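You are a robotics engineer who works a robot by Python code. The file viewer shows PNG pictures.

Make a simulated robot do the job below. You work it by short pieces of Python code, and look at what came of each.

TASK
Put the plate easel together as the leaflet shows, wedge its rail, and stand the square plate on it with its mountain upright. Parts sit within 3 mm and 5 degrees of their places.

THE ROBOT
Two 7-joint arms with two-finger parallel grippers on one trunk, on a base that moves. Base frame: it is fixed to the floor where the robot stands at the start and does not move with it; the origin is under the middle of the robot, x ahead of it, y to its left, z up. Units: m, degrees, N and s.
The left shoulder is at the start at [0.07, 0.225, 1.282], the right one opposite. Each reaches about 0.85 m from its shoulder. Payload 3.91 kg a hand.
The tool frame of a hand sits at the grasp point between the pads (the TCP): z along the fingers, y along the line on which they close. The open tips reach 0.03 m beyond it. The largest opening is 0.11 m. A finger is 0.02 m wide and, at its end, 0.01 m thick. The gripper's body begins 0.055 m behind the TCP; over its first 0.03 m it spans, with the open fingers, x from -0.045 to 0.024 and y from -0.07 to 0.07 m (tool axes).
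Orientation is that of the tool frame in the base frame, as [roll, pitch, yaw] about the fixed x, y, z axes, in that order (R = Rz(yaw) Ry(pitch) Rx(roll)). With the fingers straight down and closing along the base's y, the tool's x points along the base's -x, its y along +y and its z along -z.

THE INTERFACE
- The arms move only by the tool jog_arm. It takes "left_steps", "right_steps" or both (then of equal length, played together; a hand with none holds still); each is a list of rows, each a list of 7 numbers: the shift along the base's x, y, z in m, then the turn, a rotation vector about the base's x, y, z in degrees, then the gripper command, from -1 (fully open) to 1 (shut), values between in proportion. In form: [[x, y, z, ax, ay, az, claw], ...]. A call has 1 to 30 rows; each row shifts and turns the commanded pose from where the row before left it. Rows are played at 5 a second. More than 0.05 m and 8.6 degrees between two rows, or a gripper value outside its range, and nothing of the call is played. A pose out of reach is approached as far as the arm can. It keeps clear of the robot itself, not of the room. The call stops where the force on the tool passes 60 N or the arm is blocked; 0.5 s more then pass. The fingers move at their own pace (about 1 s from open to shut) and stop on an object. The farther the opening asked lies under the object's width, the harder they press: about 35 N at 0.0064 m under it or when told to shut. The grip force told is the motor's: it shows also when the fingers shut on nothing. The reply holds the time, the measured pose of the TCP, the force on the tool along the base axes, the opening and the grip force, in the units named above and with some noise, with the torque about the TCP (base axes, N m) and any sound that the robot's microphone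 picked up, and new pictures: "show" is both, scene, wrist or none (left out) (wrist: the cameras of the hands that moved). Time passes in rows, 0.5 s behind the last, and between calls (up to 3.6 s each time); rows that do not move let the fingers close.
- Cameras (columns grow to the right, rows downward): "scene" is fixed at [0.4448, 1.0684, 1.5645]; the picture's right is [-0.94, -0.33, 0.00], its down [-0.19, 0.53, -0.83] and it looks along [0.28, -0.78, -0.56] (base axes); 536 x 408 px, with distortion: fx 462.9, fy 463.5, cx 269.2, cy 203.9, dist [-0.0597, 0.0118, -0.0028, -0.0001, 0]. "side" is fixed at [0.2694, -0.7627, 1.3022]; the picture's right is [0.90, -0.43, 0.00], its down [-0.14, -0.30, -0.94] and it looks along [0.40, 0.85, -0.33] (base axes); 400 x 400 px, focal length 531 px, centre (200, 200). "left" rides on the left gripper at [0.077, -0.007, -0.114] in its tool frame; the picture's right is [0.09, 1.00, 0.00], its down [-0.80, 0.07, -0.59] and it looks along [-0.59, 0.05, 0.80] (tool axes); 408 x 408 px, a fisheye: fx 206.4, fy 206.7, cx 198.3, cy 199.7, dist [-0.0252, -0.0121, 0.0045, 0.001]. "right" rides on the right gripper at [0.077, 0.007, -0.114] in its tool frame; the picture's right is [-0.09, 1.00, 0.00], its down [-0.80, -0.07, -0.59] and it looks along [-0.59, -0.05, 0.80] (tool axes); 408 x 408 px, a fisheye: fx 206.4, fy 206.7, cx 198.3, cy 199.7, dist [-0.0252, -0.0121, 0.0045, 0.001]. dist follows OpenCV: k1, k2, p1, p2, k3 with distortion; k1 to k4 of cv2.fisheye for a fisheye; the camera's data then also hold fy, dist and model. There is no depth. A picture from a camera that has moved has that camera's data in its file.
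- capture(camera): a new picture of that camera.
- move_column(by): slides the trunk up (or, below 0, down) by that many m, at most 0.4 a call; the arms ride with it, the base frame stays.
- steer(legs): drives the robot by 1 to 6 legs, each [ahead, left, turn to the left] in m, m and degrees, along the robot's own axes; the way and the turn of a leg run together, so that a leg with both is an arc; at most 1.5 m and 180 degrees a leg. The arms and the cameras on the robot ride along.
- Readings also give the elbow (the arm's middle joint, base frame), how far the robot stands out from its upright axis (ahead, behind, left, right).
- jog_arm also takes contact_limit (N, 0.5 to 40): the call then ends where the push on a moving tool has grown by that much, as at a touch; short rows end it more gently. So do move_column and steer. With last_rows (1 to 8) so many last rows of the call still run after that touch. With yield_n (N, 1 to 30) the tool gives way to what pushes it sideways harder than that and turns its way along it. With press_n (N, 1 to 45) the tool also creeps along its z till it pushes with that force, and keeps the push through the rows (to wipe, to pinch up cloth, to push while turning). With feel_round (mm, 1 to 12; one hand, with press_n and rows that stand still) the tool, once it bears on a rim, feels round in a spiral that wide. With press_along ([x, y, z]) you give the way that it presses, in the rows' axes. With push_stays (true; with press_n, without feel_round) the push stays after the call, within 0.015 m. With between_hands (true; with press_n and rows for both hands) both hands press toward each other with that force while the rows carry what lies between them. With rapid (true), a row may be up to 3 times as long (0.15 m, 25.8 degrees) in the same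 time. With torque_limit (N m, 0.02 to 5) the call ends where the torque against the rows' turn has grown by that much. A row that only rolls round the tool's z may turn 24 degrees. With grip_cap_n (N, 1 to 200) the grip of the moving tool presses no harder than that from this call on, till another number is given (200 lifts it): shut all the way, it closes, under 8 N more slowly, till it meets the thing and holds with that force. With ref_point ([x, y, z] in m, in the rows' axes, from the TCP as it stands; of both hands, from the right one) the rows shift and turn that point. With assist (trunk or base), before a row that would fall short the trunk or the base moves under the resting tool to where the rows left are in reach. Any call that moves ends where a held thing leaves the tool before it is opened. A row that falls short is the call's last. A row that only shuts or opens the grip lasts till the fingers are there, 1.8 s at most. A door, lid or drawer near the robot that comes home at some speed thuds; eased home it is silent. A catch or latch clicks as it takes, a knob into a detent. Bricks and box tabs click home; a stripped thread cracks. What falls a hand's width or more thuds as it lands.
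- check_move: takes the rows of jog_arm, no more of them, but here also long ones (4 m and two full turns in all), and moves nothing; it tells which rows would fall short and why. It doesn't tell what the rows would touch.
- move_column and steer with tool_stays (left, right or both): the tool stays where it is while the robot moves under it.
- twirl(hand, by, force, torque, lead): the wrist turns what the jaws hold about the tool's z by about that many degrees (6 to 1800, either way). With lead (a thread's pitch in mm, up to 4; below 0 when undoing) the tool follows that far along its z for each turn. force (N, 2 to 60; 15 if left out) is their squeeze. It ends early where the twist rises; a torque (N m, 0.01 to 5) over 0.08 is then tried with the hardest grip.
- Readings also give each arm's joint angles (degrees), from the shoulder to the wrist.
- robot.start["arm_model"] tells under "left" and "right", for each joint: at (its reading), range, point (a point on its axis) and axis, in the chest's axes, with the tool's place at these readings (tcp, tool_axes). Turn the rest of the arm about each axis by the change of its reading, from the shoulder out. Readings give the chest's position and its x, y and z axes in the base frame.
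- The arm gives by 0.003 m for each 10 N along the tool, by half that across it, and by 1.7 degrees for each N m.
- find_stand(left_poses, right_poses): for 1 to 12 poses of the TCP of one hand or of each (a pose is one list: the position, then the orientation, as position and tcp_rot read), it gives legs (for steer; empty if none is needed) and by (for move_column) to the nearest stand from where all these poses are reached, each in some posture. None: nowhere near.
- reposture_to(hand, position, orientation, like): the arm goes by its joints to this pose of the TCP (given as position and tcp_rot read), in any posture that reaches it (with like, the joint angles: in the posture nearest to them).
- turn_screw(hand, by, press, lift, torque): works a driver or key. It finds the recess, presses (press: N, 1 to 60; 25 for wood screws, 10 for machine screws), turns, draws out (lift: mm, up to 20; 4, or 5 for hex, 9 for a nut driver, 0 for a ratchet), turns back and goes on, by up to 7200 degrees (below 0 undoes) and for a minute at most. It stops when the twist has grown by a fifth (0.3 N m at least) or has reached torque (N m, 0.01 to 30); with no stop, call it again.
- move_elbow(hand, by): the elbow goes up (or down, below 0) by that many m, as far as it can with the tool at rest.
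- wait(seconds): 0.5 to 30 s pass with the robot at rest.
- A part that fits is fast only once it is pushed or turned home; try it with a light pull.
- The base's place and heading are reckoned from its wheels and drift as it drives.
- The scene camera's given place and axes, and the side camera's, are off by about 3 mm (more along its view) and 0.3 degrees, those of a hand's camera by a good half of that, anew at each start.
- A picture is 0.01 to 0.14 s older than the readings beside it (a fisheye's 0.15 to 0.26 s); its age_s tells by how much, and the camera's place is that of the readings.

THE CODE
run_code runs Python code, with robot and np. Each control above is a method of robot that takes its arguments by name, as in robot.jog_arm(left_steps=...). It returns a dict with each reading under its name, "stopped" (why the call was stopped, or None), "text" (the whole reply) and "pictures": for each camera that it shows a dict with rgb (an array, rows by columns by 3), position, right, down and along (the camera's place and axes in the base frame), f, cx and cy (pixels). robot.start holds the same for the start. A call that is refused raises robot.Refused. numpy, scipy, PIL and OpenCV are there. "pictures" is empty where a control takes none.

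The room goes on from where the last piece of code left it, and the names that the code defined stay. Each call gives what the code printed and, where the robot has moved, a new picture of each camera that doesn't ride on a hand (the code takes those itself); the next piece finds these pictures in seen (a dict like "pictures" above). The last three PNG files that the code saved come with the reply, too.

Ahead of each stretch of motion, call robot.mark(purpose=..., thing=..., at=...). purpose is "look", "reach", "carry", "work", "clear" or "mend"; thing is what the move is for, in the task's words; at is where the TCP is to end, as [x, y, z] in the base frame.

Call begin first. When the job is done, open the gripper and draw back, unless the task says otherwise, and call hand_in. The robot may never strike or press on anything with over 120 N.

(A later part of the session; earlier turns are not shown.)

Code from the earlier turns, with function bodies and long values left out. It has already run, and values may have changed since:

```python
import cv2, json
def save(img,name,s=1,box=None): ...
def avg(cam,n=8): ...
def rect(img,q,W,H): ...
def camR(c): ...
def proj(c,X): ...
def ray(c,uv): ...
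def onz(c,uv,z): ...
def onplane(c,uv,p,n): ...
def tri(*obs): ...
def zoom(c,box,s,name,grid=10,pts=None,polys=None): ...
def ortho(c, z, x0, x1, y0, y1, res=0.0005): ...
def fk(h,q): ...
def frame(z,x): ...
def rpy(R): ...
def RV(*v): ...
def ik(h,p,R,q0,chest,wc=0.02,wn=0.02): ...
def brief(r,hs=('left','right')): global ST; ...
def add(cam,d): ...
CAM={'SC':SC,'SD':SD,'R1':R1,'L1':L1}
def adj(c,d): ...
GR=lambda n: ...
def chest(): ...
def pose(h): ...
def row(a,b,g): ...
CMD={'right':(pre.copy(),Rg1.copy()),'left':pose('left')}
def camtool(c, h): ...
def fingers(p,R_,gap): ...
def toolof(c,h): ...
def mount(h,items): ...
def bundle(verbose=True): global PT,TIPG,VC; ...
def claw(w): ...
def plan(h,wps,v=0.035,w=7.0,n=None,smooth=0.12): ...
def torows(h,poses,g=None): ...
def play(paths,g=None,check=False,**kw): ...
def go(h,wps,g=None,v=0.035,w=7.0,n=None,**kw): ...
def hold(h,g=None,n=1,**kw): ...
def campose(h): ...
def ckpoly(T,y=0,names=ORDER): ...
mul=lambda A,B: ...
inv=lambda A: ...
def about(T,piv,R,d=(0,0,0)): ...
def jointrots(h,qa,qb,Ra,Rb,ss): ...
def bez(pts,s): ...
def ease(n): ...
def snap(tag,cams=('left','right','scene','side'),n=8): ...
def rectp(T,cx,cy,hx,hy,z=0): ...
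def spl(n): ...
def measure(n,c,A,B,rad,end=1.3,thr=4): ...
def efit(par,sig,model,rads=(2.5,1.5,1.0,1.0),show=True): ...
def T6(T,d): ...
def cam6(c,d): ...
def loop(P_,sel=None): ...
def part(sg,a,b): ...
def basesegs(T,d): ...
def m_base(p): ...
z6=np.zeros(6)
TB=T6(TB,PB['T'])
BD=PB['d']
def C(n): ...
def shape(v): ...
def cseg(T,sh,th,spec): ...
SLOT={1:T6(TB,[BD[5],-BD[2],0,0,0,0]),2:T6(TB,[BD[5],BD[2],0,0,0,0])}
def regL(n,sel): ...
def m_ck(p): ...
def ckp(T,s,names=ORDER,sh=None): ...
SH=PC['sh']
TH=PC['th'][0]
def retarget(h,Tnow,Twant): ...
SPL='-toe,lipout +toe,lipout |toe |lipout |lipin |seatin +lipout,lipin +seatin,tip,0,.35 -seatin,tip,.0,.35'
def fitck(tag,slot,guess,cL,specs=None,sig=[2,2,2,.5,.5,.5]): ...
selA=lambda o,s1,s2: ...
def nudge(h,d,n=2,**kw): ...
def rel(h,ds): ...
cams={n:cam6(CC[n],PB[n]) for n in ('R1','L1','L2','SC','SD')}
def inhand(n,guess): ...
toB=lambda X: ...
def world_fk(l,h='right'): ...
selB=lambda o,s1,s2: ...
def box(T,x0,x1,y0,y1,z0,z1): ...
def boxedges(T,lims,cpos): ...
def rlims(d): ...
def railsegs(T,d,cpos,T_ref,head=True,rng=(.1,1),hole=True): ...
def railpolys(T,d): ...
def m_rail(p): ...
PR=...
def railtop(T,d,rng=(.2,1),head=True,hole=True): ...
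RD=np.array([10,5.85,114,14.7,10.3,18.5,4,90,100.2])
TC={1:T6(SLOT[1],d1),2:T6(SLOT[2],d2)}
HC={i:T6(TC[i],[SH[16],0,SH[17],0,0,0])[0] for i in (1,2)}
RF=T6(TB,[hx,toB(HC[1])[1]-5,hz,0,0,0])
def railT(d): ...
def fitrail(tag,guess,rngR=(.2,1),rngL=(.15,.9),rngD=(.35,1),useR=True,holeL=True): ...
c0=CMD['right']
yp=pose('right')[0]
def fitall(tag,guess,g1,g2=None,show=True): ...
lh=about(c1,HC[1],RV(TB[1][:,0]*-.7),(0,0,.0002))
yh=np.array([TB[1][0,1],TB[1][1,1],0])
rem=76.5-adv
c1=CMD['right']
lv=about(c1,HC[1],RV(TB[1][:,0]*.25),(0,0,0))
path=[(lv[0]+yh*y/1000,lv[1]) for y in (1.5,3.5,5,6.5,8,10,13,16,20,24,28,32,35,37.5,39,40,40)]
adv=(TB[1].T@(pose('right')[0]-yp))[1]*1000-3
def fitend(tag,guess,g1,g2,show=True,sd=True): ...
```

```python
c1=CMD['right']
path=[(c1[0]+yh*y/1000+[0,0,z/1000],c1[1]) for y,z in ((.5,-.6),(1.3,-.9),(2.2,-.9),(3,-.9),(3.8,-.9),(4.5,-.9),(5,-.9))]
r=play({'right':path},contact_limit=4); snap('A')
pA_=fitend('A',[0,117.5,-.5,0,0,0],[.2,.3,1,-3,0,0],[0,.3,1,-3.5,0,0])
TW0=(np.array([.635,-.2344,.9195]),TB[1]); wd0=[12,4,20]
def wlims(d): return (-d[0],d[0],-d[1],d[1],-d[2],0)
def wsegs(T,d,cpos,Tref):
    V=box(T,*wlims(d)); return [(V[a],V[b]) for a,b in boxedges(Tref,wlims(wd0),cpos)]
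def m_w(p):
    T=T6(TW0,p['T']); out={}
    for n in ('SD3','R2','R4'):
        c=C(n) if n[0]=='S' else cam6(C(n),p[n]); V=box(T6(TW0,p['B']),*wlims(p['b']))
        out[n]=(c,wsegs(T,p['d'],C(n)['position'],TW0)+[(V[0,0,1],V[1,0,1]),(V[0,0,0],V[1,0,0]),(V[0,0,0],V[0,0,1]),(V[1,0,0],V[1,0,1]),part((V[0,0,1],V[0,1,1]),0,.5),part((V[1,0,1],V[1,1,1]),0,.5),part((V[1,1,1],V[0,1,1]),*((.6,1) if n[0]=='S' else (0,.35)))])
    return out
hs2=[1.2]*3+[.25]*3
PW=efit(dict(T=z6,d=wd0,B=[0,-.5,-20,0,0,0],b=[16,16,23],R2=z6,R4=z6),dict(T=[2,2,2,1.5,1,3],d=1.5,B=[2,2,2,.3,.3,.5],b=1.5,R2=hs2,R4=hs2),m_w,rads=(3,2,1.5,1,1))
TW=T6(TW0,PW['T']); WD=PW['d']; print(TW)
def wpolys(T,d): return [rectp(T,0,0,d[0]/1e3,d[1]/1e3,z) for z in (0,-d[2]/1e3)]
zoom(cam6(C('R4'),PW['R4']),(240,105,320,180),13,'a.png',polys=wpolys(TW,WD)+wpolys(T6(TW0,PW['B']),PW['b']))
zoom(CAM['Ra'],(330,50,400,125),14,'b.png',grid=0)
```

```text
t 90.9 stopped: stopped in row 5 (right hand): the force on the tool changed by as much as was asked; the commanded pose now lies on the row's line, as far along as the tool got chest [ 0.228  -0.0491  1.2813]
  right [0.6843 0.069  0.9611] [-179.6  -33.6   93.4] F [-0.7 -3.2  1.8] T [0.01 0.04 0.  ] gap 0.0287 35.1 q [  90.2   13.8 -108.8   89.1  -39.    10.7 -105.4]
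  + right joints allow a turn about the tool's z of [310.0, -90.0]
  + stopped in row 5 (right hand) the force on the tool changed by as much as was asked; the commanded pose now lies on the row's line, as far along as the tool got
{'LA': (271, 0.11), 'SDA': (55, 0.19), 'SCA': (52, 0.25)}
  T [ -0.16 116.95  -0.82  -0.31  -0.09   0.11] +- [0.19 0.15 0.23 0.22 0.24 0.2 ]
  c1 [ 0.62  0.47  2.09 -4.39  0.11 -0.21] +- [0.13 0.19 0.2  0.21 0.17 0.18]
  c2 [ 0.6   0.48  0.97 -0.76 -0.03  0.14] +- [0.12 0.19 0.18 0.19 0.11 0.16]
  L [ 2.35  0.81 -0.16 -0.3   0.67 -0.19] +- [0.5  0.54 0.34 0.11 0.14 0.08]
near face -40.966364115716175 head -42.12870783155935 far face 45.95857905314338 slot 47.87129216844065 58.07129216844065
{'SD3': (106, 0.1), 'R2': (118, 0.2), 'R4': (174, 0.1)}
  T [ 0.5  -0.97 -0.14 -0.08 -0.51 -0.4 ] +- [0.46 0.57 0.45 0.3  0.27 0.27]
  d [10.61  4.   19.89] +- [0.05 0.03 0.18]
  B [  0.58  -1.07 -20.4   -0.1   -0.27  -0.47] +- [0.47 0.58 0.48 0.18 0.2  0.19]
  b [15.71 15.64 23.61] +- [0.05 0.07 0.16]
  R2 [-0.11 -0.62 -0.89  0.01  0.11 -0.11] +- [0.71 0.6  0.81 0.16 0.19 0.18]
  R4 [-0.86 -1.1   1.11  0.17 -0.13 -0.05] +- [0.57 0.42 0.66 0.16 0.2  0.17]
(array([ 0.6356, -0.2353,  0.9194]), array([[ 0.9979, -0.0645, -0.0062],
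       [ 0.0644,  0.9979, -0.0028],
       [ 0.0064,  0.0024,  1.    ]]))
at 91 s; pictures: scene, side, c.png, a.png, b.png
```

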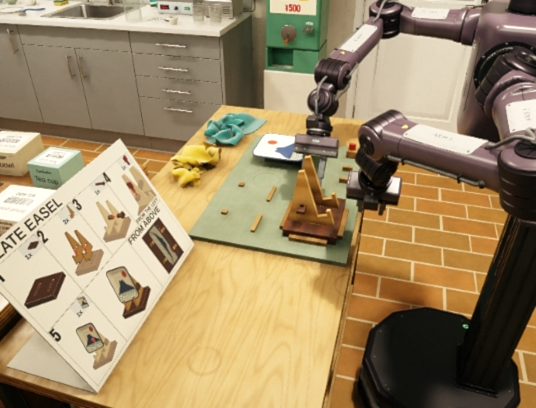

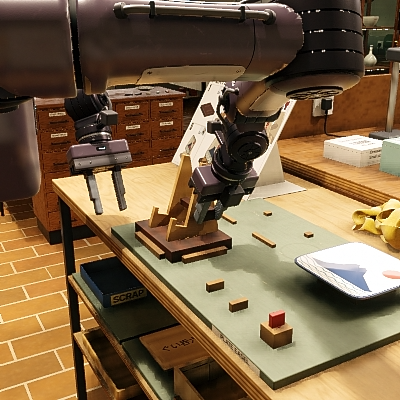

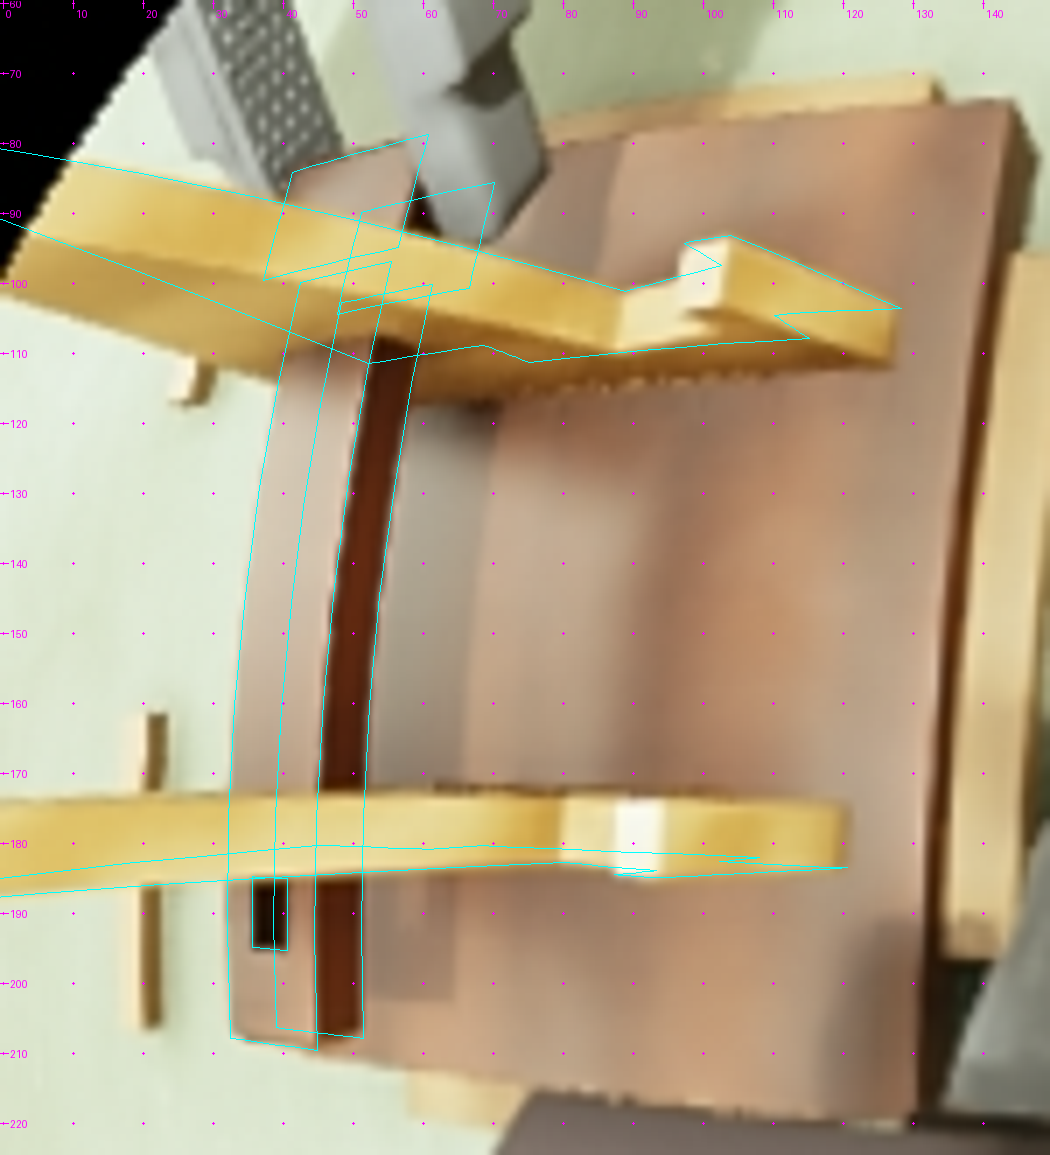

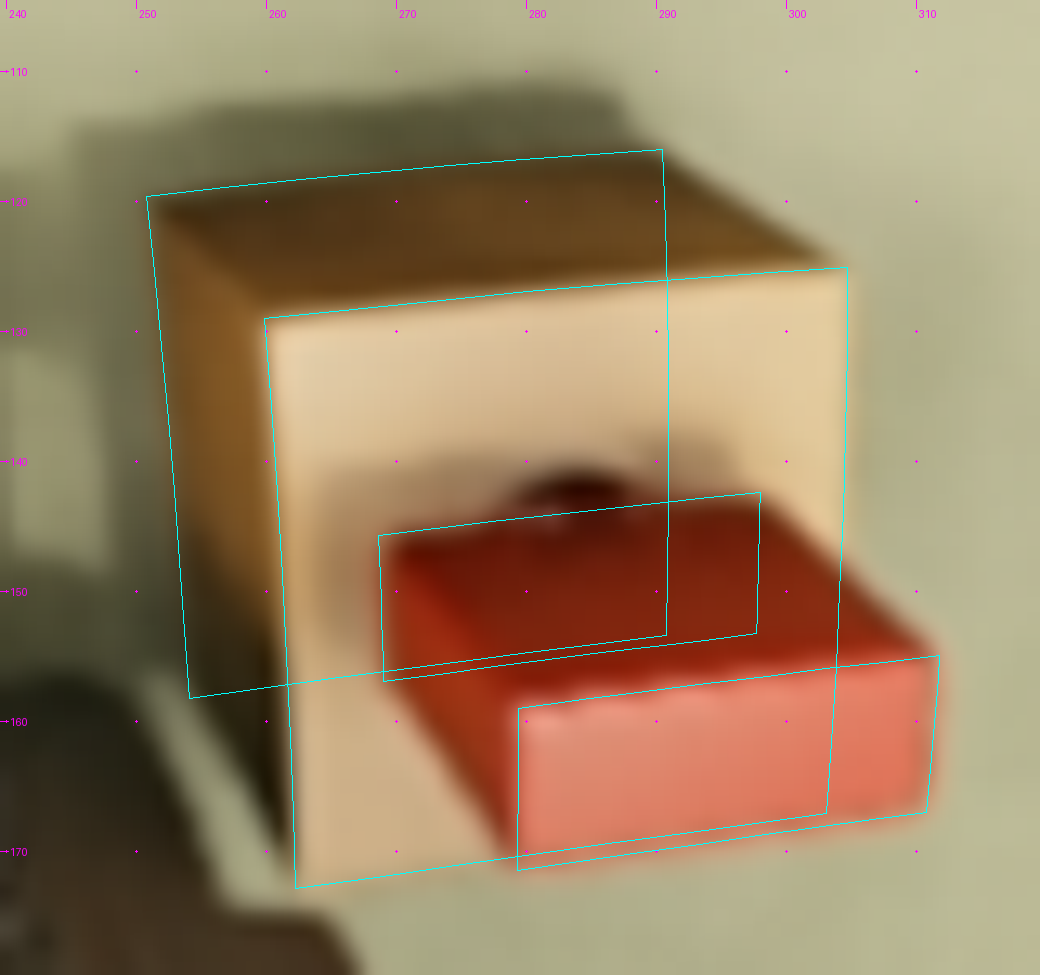

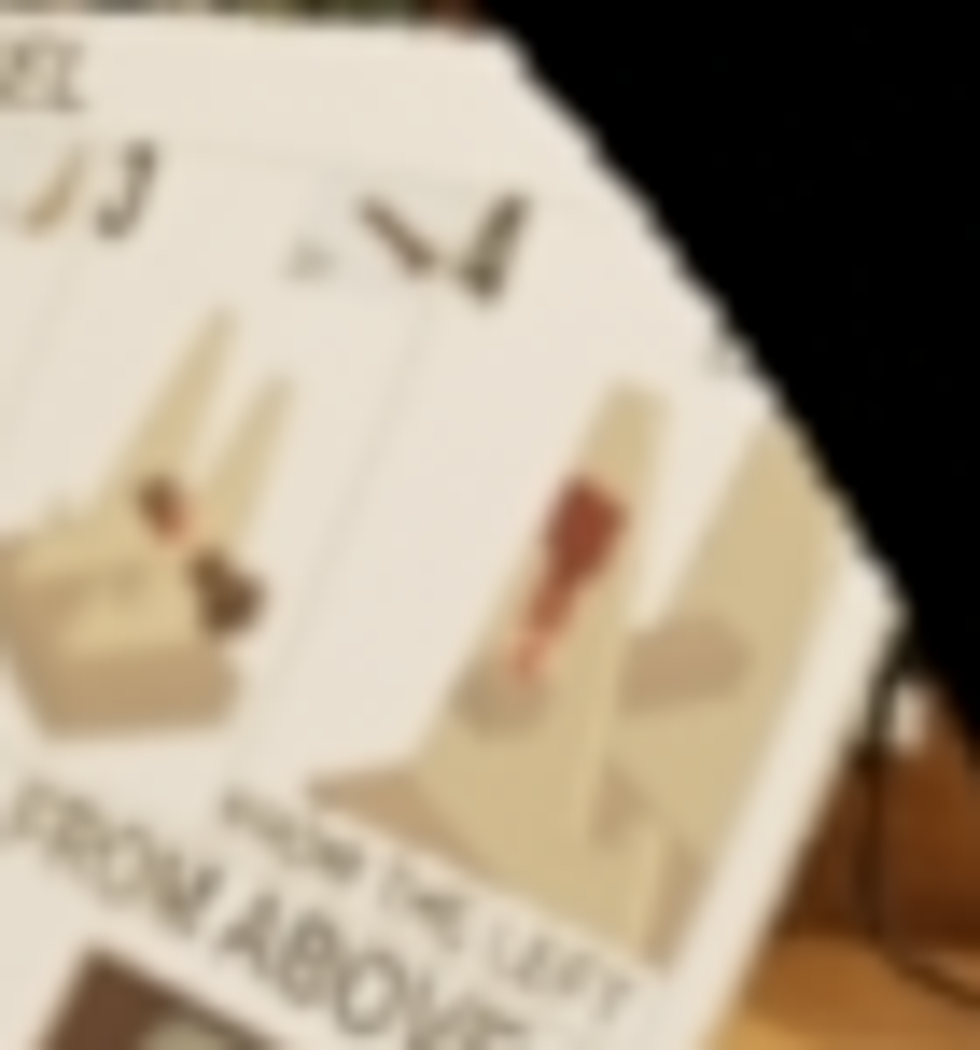

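```python
zoom(C('SD3'),(285,230,400,330),11,'a.png'); zoom(C('SC3'),(243,128,322,180),16,'b.png'); zoom(C('Rr'),(300,100,408,275),7,'c.png')
```

```text
at 91 s; pictures: a.png, b.png, c.png
```

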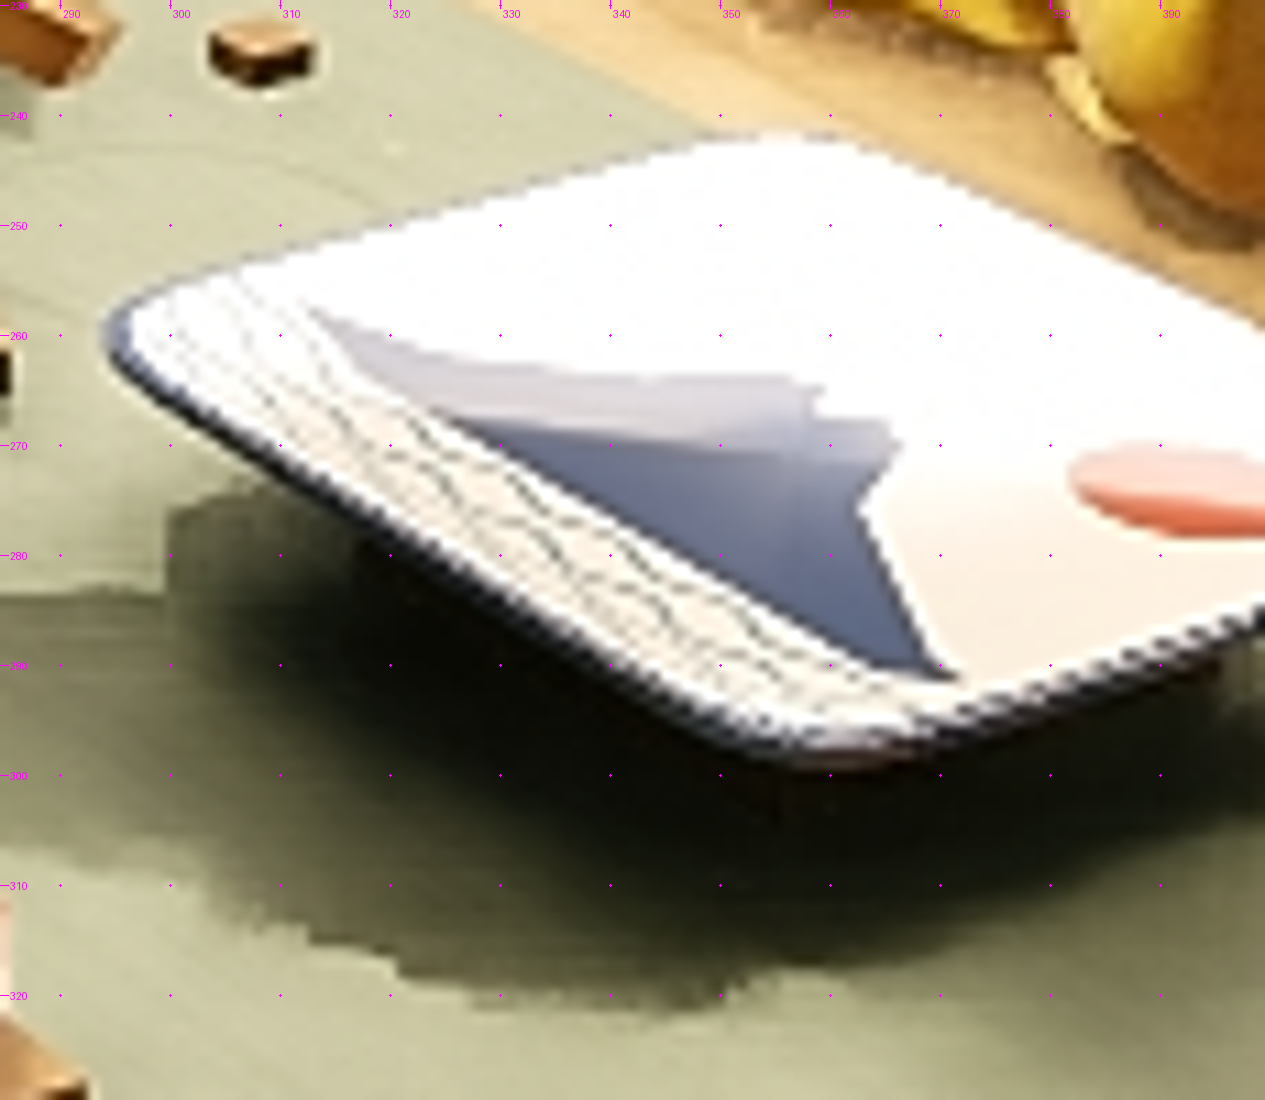

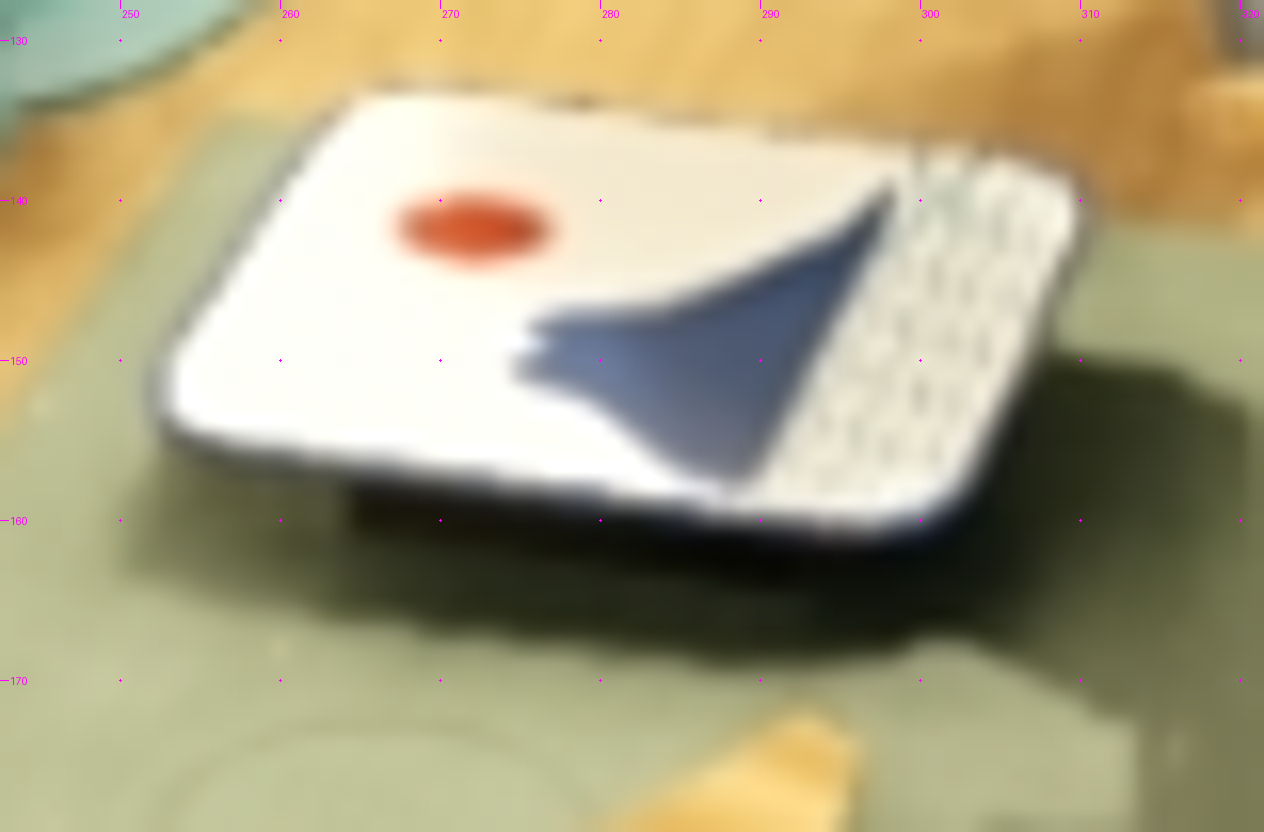

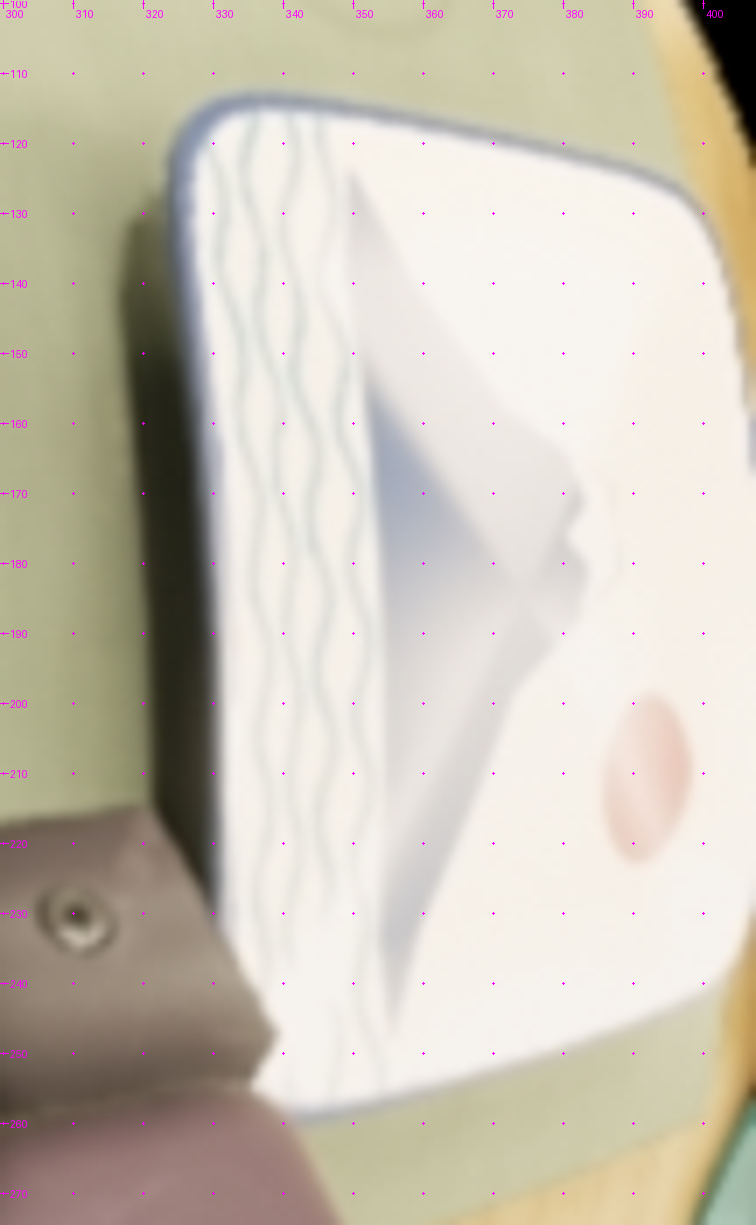

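```python
def rrect(T,a,b,r,z=0,n=4):
    P_=[]
    for sx,sy,a0 in ((1,-1,-90),(1,1,0),(-1,1,90),(-1,-1,180)):
        for t in np.radians(np.linspace(a0,a0+90,n+1)): P_.append(T[0]+T[1]@np.array([sx*(a-r)+r*np.cos(t),sy*(b-r)+r*np.sin(t),z])/1000)
    return np.array(P_)
TP0=(np.array([.838,-.16,.912]),RV(0,0,2))
def vis(c,sgs,n):
    out=[]
    for i,(A,B) in enumerate(sgs):
        for a,b in ([(0,1)] if np.linalg.norm(A-B)<.03 else [(k/5,(k+1)/5) for k in range(5)]):
            u=proj(c,A+(a+b)/2*(B-A))
            if n[0]=='R':
                if np.hypot(u[0]-198,u[1]-200)>210 or u[1]>215 and u[0]<345 or not(4<u[0]<402 and 4<u[1]): continue
                if n=='R1' and u[0]>262 and u[1]<200: continue
            elif u[0]>397: continue
            out.append((i,a,b))
    return out
vw={'SD3':C('SD3'),'SC3':C('SC3'),'R1':cams['R1'],'R2':cam6(C('R2'),PW['R2']),'Rg':cam6(C('Rg'),PR['Rg']),'Rr':C('Rr'),'R4':cam6(C('R4'),PW['R4'])}
VS={n:vis(c,loop(rrect(TP0,80,80,20)),n) for n,c in vw.items()}
def m_p(p):
    sg=loop(rrect(T6(TP0,p['T']),p['d'][0],p['d'][0],p['d'][1]))
    return {n:(c,[part(sg[i],a,b) for i,a,b in VS[n]]) for n,c in vw.items()}
PP=efit(dict(T=z6,d=[80,20]),dict(T=[4,4,3,.5,.5,3],d=4),m_p,rads=(6,4,3,2,1.5))
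TP=T6(TP0,PP['T']); print(TP)
for k,ob in dict(tipR=[('SD3',(372,291.3)),('R2',(94.3,147.8)),('Rr',(355.7,249)),('SC3',(298.4,138.8))],tipL=[('SD3',(312,257.5)),('Rr',(349.7,123)),('Rg',(143.5,52.7))],notch=[('SD3',(358.5,266.8)),('Rr',(380.3,176.3)),('Rg',(84,26.3))],waist=[('SD3',(362.3,276)),('R2',(91.5,190)),('Rr',(373,198.5))],sun=[('R2',(61.6,183.8)),('Rr',(392.1,210.5)),('SC3',(272.2,141.7)),('R1',(233.1,210.7))]).items():
    X,e=tri(*[(vw[n],uv) for n,uv in ob]); print(k,TP[1].T@(X-TP[0])*1000,e)
for uv in [(264.3,160.7),(291,164.5)]: print('block',TP[1].T@(onz(vw['SC3'],uv,.8757)-TP[0])*1000)
for uv in [(317,281),(355,305),(395.5,291.5)]: print('block',TP[1].T@(onz(vw['SD3'],uv,.8757)-TP[0])*1000)
o1=rrect(TP,PP['d'][0],PP['d'][0],PP['d'][1])
c=dict(vw['SD3']); c['rgb']=(255*(c['rgb']/255.)**.4).astype(np.uint8); zoom(c,(285,230,400,330),9,'a.png',polys=[o1]); zoom(vw['R2'],(25,120,170,235),7,'b.png',polys=[o1]); zoom(vw['Rg'],(30,0,200,115),7,'c.png',polys=[o1])
```

```text
{'SD3': (108, 0.28), 'SC3': (72, 0.4), 'R1': (49, 0.27), 'R2': (127, 0.16), 'Rg': (121, 0.19), 'Rr': (107, 0.28), 'R4': (74, 0.28)}
  T [ 0.72 -1.45 -1.56 -0.88 -0.61  1.51] +- [0.05 0.03 0.06 0.04 0.04 0.03]
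  d [77.48 24.35] +- [0.02 0.13]
(array([ 0.8388, -0.1614,  0.9104]), array([[ 0.9981, -0.0611, -0.0113],
       [ 0.0612,  0.998 ,  0.0148],
       [ 0.0104, -0.0155,  0.9998]]))
tipR [-35.0616 -69.7594  -3.3557] [array([0.58, 0.88]), array([-0.69, -0.03]), array([ 0.13, -2.2 ]), array([ 0.47, -0.46])]
tipL [-36.3953  69.6302  -1.6552] [array([-0.54,  0.15]), array([-0.8 , -0.45]), array([-2.34, -0.47])]
notch [16.322  11.0795 -8.889 ] [array([0.13, 0.49]), array([-0.39, -1.57]), array([-1.18, -0.99])]
waist [ -2.9513 -16.8737  -7.3198] [array([ 0.11, -0.29]), array([ 0.05, -0.38]), array([-0.12, -0.26])]
sun [ 43.6133 -35.1399  -9.6752] [array([-0.  ,  0.37]), array([-0.41, -0.41]), array([-0.06, -0.13]), array([-0.31,  0.04])]
block [ 44.8605  46.9307 -34.4829]
block [-39.3994  46.7748 -33.6115]
block [-43.254   44.8082 -33.6019]
block [-43.6392 -45.0976 -34.9892]
block [ 44.4045 -45.6331 -35.9106]
at 91 s; pictures: a.png, b.png, c.png
```

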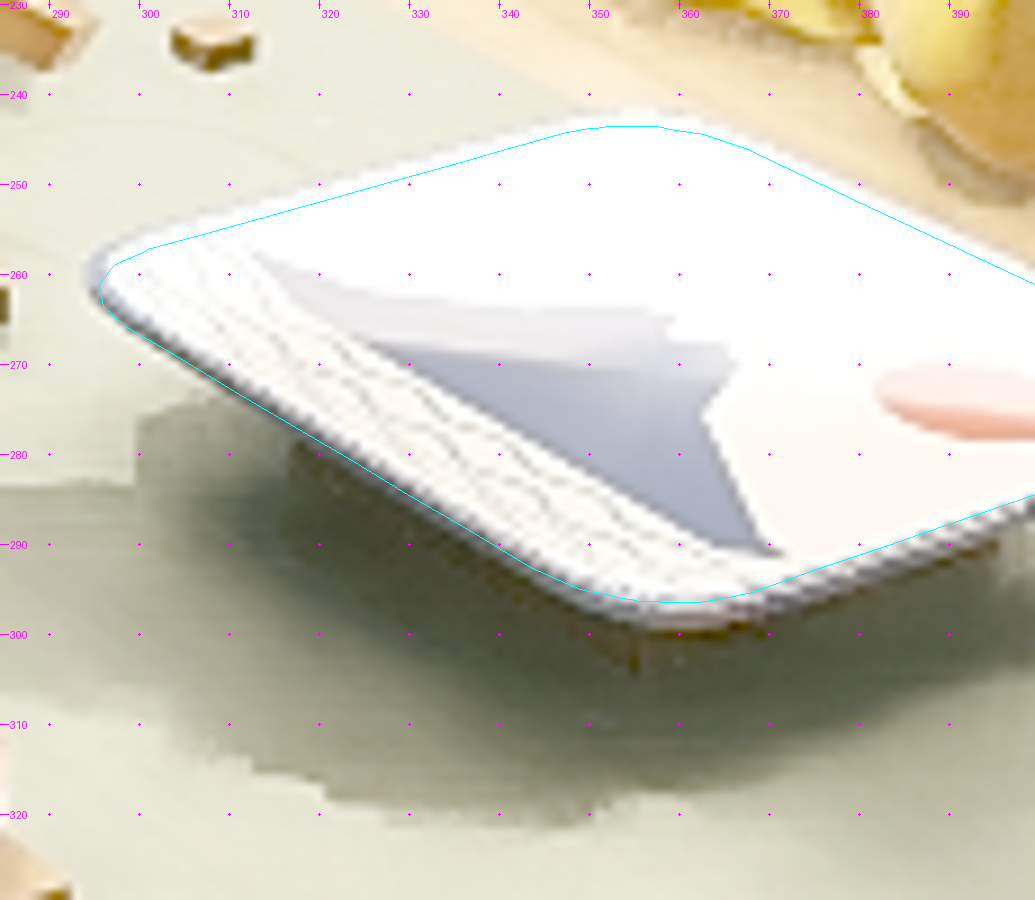

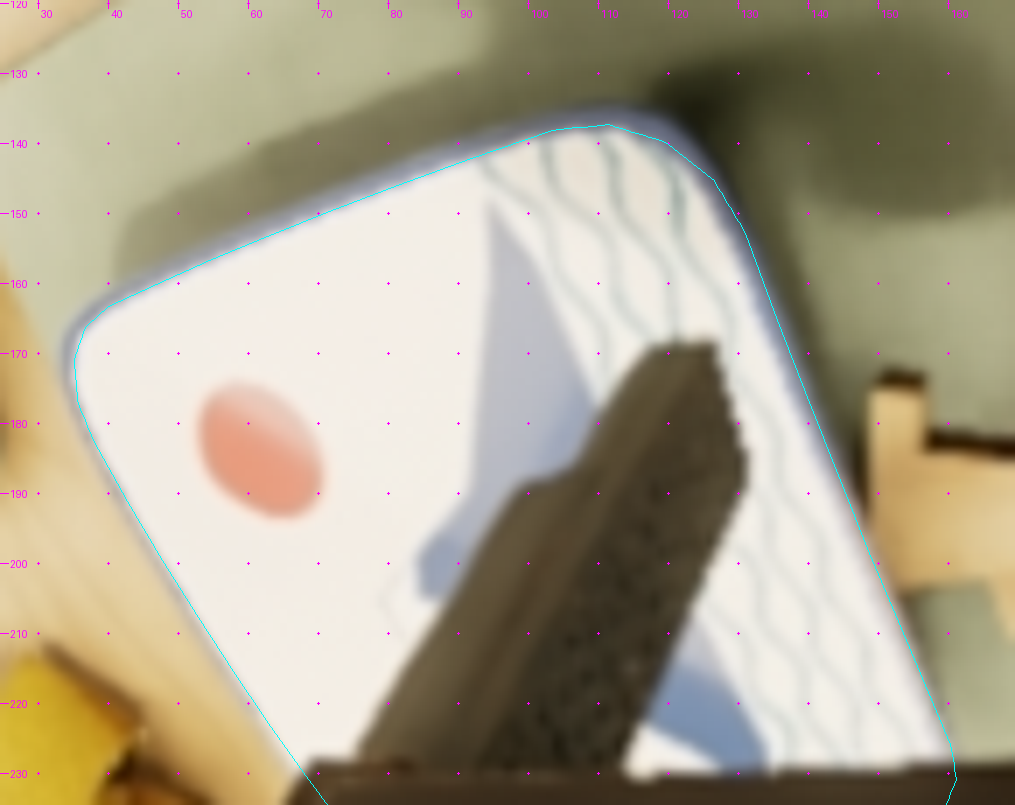

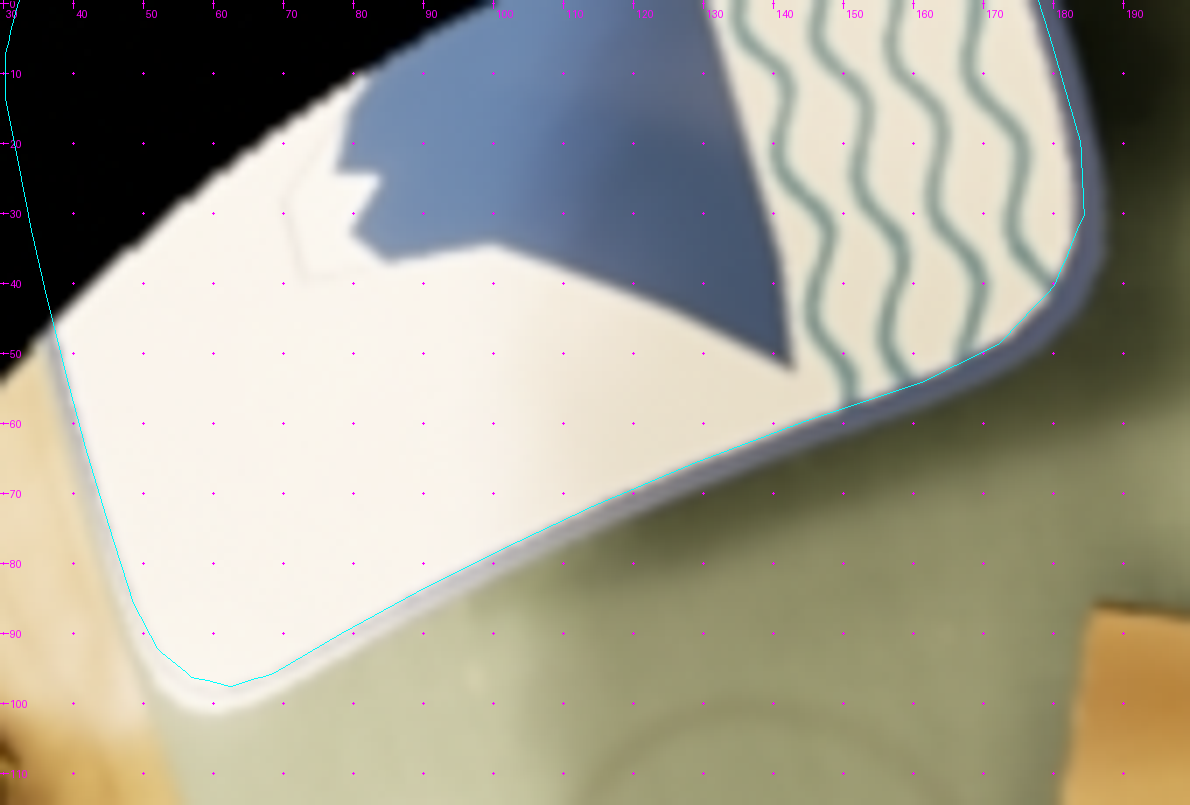

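```python
TP=(np.array([.8388,-.1614,.9115]),RV(0,0,3.7)); toP=lambda X:(np.array(X)-TP[0])@TP[1]*1000
def section(c,x0,gam=1):
    ys=np.arange(90,-90,-.15); zs=np.arange(8,-22,-.15)
    G=TP[0]+np.stack(np.broadcast_arrays(x0,ys[None,:],zs[:,None]),-1)@TP[1].T/1000
    uv=proj(c,G).astype(np.float32); im=cv2.remap(c['rgb'],uv[...,0],uv[...,1],cv2.INTER_CUBIC).copy()
    for y in range(-80,81,10):
        for z in range(5,-21,-5): cv2.circle(im,(int((90-y)/.15),int((8-z)/.15)),2 if z==0 else 1,(255,0,0),-1)
    return im
save(np.vstack([section(c,-36) for c in (vw['SD3'],cams['SD'],vw['Rr'],cams['R1'],vw['R4'],vw['Rg'])]),'a.png')
# gripper body from the side picture with the hand at (pre)
p,R_=toolof(CAM['R2'],'right')
for uv in [(286.5,225),(356,211.5),(286.5,212),(355,200)]: print('body',R_.T@(onplane(C('SD2'),uv,p+R_[:,0]*.024,R_[:,0])-p)*1000)
for uv in [(58,260),(73,232),(321,216),(339,248)]: print('body cam',R_.T@(onplane(C('R2'),uv,p+R_[:,0]*.024,R_[:,0])-p)*1000)
m0=onz(cams['SD'],(273,382),.8757); print('mat corner',m0,onplane(cams['SD'],(273,389.5),m0,np.array([0,1,0])),onz(vw['R2'],(17,136),.8757))
zoom(cams['SD'],(250,360,310,400),12,'b.png')
```

```text
body [ 24.      52.2008 -58.297 ]
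body [ 24.     -57.8229 -60.6021]
body [ 24.      53.2956 -76.4066]
body [ 24.     -54.1449 -77.7688]
body cam [ 24.     -50.8201 -75.8259]
body cam [ 24.     -50.529  -59.9594]
body cam [ 24.     52.857 -59.601]
body cam [ 24.      52.7199 -76.7789]
mat corner [ 0.584  -0.3101  0.8757] [ 0.5846 -0.3101  0.8643] [ 0.9678 -0.2823  0.8757]
at 91 s; pictures: a.png, b.png
```

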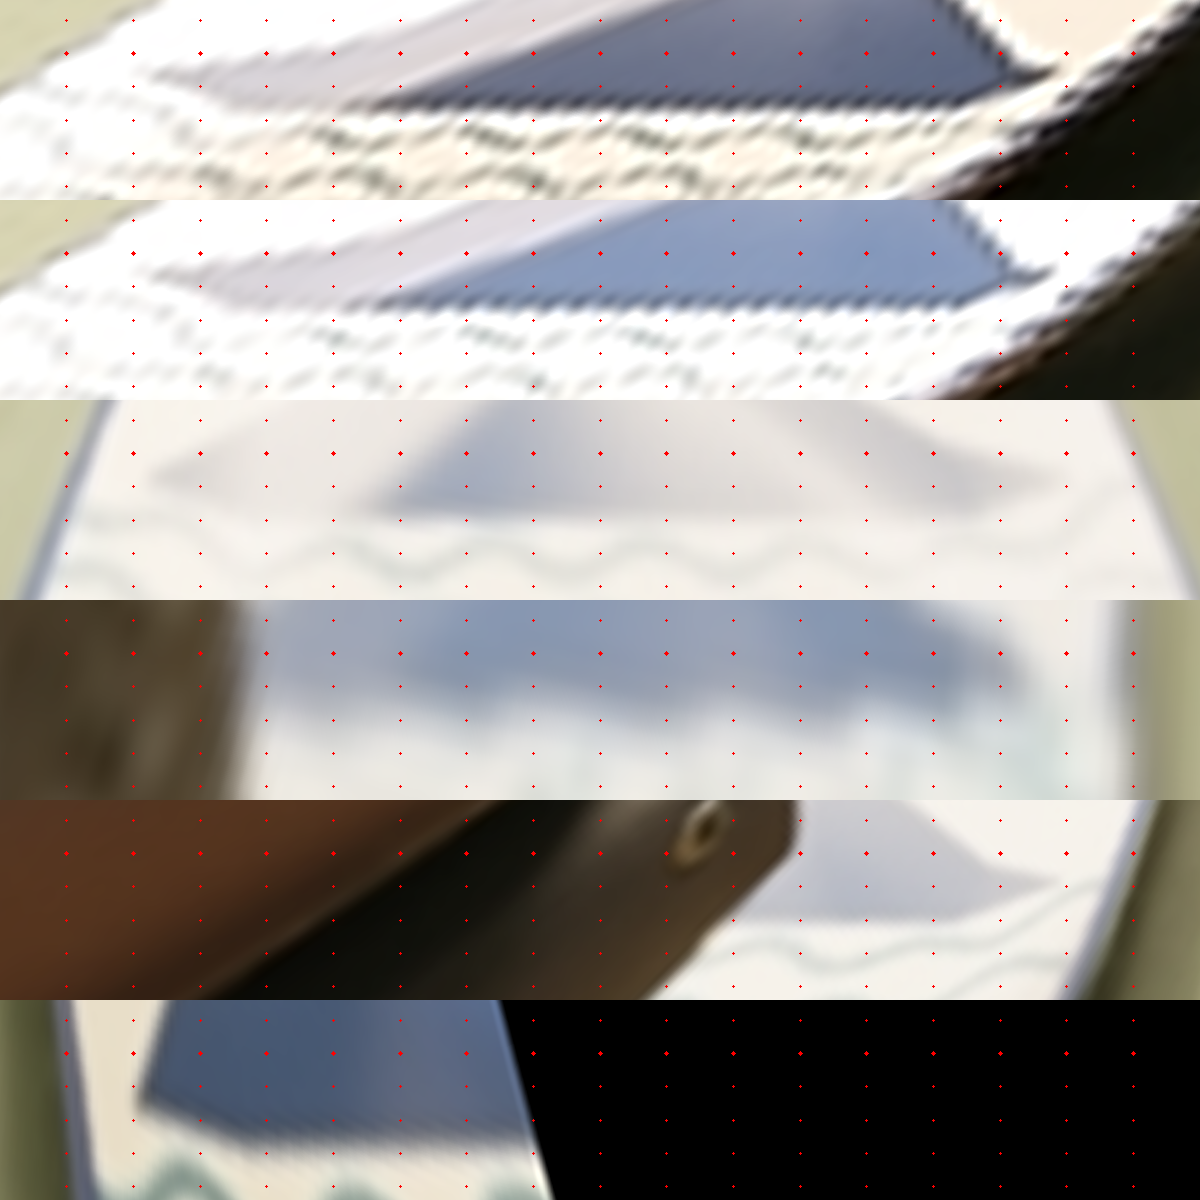

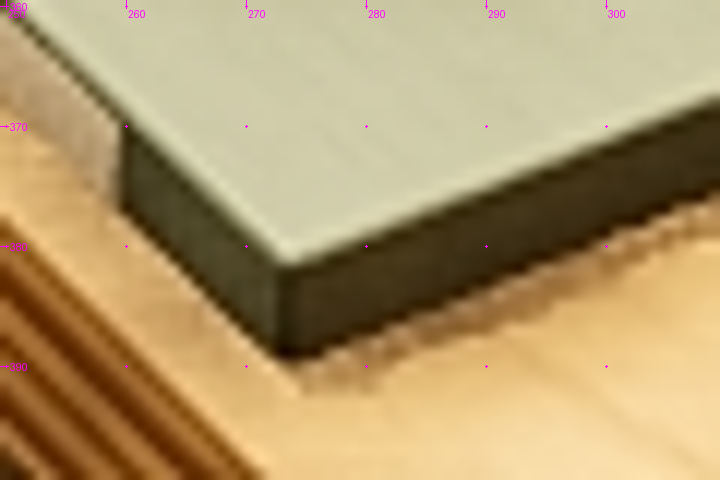

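```python
al=np.radians(20); Rpl=frame([0,np.cos(al),-np.sin(al)],[1,0,0])
edge=np.array([0,-.0805,-.002]); GP=(edge-Rpl[:,2]*.005,Rpl); GPw=mul(TP,GP); prePw=(GPw[0]-GPw[1][:,2]*.04,GPw[1]); print(GPw[0],prePw[0])
qr=np.array(ST['right_joint angles']); ql=np.array(ST['left_joint angles']); print(qr,ql)
for dz in (0,-.08,-.12,-.16):
    for T in (GPw,prePw):
        q,e1,e2=ik('right',*T,np.array([86,37,-114,43,-40,70,-62]),chest()+[0,0,dz]); print(dz,q.round(0),round(e1,4),round(e2,2),fk('right',q)[2][3:5].ravel()+np.tile(chest()+[0,0,dz],2))
a=np.radians(28); Rw=frame([0,-np.sin(a),-np.cos(a)],[0,-1,0])
tipc=np.array([0,-.0035,-.0085])-.01*Rw[:,0]; GW=(tipc-.03*Rw[:,2],Rw); TWl=(TW[0],RV(0,0,3.8)); GWw=mul(TWl,GW); print(GW[0],GWw[0],tipc-.01*Rw[:,0])
WF=T6(RF,[0,95,5.85+20,0,0,0]); GWf=mul(WF,GW)
tips=[ckp(TC[i],0)[10] for i in (1,2)]
def segd(p,a,b): t=np.clip((p-a)@(b-a)/((b-a)@(b-a)),0,1); return np.linalg.norm(a+t*(b-a)-p)
for T in (GWw,GWf):
  for q0 in ([100,20,-120,85,-40,0,-110],[70,15,-95,85,-40,-10,-115]):
    q,e1,e2=ik('left',*T,np.array(q0),chest()); pts=fk('left',q)[2]+chest(); print(q.round(0),round(e1,4),pts[3],pts[4],[round(segd(t,pts[3],pts[4]),3) for t in tips])
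```

```text
[ 0.8443 -0.2464  0.9112] [ 0.8467 -0.2839  0.9249]
[  90.2   13.8 -108.8   89.1  -39.    10.7 -105.4] [ 108.3   96.9 -125.5  138.1  -59.     7.3 -136.5]
0 [  66.   22. -110.   19.   -9.   88.  -41.] 0.0001 0.04 [ 0.5511 -0.3708  1.16    0.7981 -0.4144  1.0232]
0 [  65.   22. -110.   10.   -2.   95.  -34.] 0.001 0.27 [ 0.5497 -0.3662  1.1536  0.7935 -0.4452  1.0275]
-0.08 [  78.   33. -107.   39.  -35.   80.  -56.] 0.0 0.01 [ 0.5483 -0.4226  1.1427  0.8141 -0.4192  1.0382]
-0.08 [  80.   35. -112.   36.  -30.   86.  -53.] 0.0 0.01 [ 0.5463 -0.4287  1.1505  0.8119 -0.4502  1.0476]
-0.12 [  82.   37. -105.   45.  -40.   77.  -56.] 0.0 0.0 [ 0.5429 -0.438   1.1243  0.815  -0.4217  1.0389]
-0.12 [  85.   38. -111.   42.  -36.   84.  -54.] 0.0 0.01 [ 0.5412 -0.4424  1.1347  0.8136 -0.4517  1.0492]
-0.16 [  87.   40. -104.   50.  -43.   76.  -55.] 0.0 0.0 [ 0.5371 -0.4495  1.1039  0.8139 -0.4237  1.0382]
-0.16 [  90.   40. -111.   46.  -40.   83.  -54.] 0.0 0.01 [ 0.5356 -0.4524  1.1162  0.8132 -0.4528  1.049 ]
[0.     0.0194 0.0133] [ 0.6343 -0.216   0.9327] [ 0.      0.0142 -0.0179]
[  84.    5. -105.   89.  -46.   -4.  -94.] 0.0 [0.5922 0.181  1.2437] [ 0.6317 -0.0911  1.1662] [np.float64(0.187), np.float64(0.208)]
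[  76.    6.  -96.   87.  -54.  -10. -101.] 0.0 [0.5853 0.1879 1.2079] [ 0.6381 -0.0895  1.1646] [np.float64(0.169), np.float64(0.183)]
[  99.   70. -112.  106.  -58.   21. -138.] 0.0 [0.4124 0.4527 1.2926] [0.6502 0.3097 1.2249] [np.float64(0.282), np.float64(0.227)]
[  86.   71.  -97.  105.  -63.   18. -140.] 0.0 [0.4094 0.454  1.272 ] [0.6528 0.3119 1.225 ] [np.float64(0.284), np.float64(0.228)]
at 91 s; pictures: none, as the robot has not moved
```

```python
CMD['right']=(pose('right')[0],c1[1]); c2=CMD['right']
b=(c2[0]-yh*.0022,c2[1]); zt=c2[1][:,2]; out=(b[0]-zt*.02-yh*.01,b[1])
robot.mark(purpose='clear',thing='rail',at=list(out[0]))
play({'right':[(c2[0]-yh*.0011,c2[1]),b,b,b,b,(b[0]-zt*.006-yh*.003,b[1]),out]},{'right':[1,1]+[claw(.043)]*5})
snap('B'); pB_=fitend('B',[0,114.5,-.7,0,0,0],[.2,.3,1,-1,0,0],[0,.3,1,0,0,0])
```

```text
t 93.0 stopped: None chest [ 0.228  -0.049   1.2813]
  right [0.6858 0.0452 0.9777] [-179.5  -33.6   93.4] F [ 0.3 -0.5  0. ] T [ 0.01 -0.02  0.01] gap 0.0428 0.1 q [  92.3   18.4 -108.2   93.3  -40.2   11.8 -105.5]
  + right joints allow a turn about the tool's z of [300.0, -90.0]
  off [-0.1688 -0.5914 -0.0579] [ 0.0087 -0.109   0.3319]
{'LB': (271, 0.11), 'SDB': (55, 0.11), 'SCB': (53, 0.2)}
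  T [ -0.17 114.75  -0.98  -0.23  -0.02   0.03] +- [0.18 0.15 0.23 0.22 0.24 0.2 ]
  c1 [ 0.71  0.49  1.76 -0.6   0.15 -0.01] +- [0.13 0.2  0.19 0.23 0.16 0.18]
  c2 [ 0.6   0.76  1.11 -0.7   0.   -0.13] +- [0.12 0.18 0.18 0.19 0.11 0.16]
  L [ 2.33  0.4  -1.06 -0.22  0.55 -0.17] +- [0.5  0.53 0.34 0.11 0.14 0.08]
near face -43.800309876515065 head -44.32957962629147 far face 46.06902352928251 slot 45.67042037370853 55.870420373708534
at 93 s; pictures: scene, side, c.png
```

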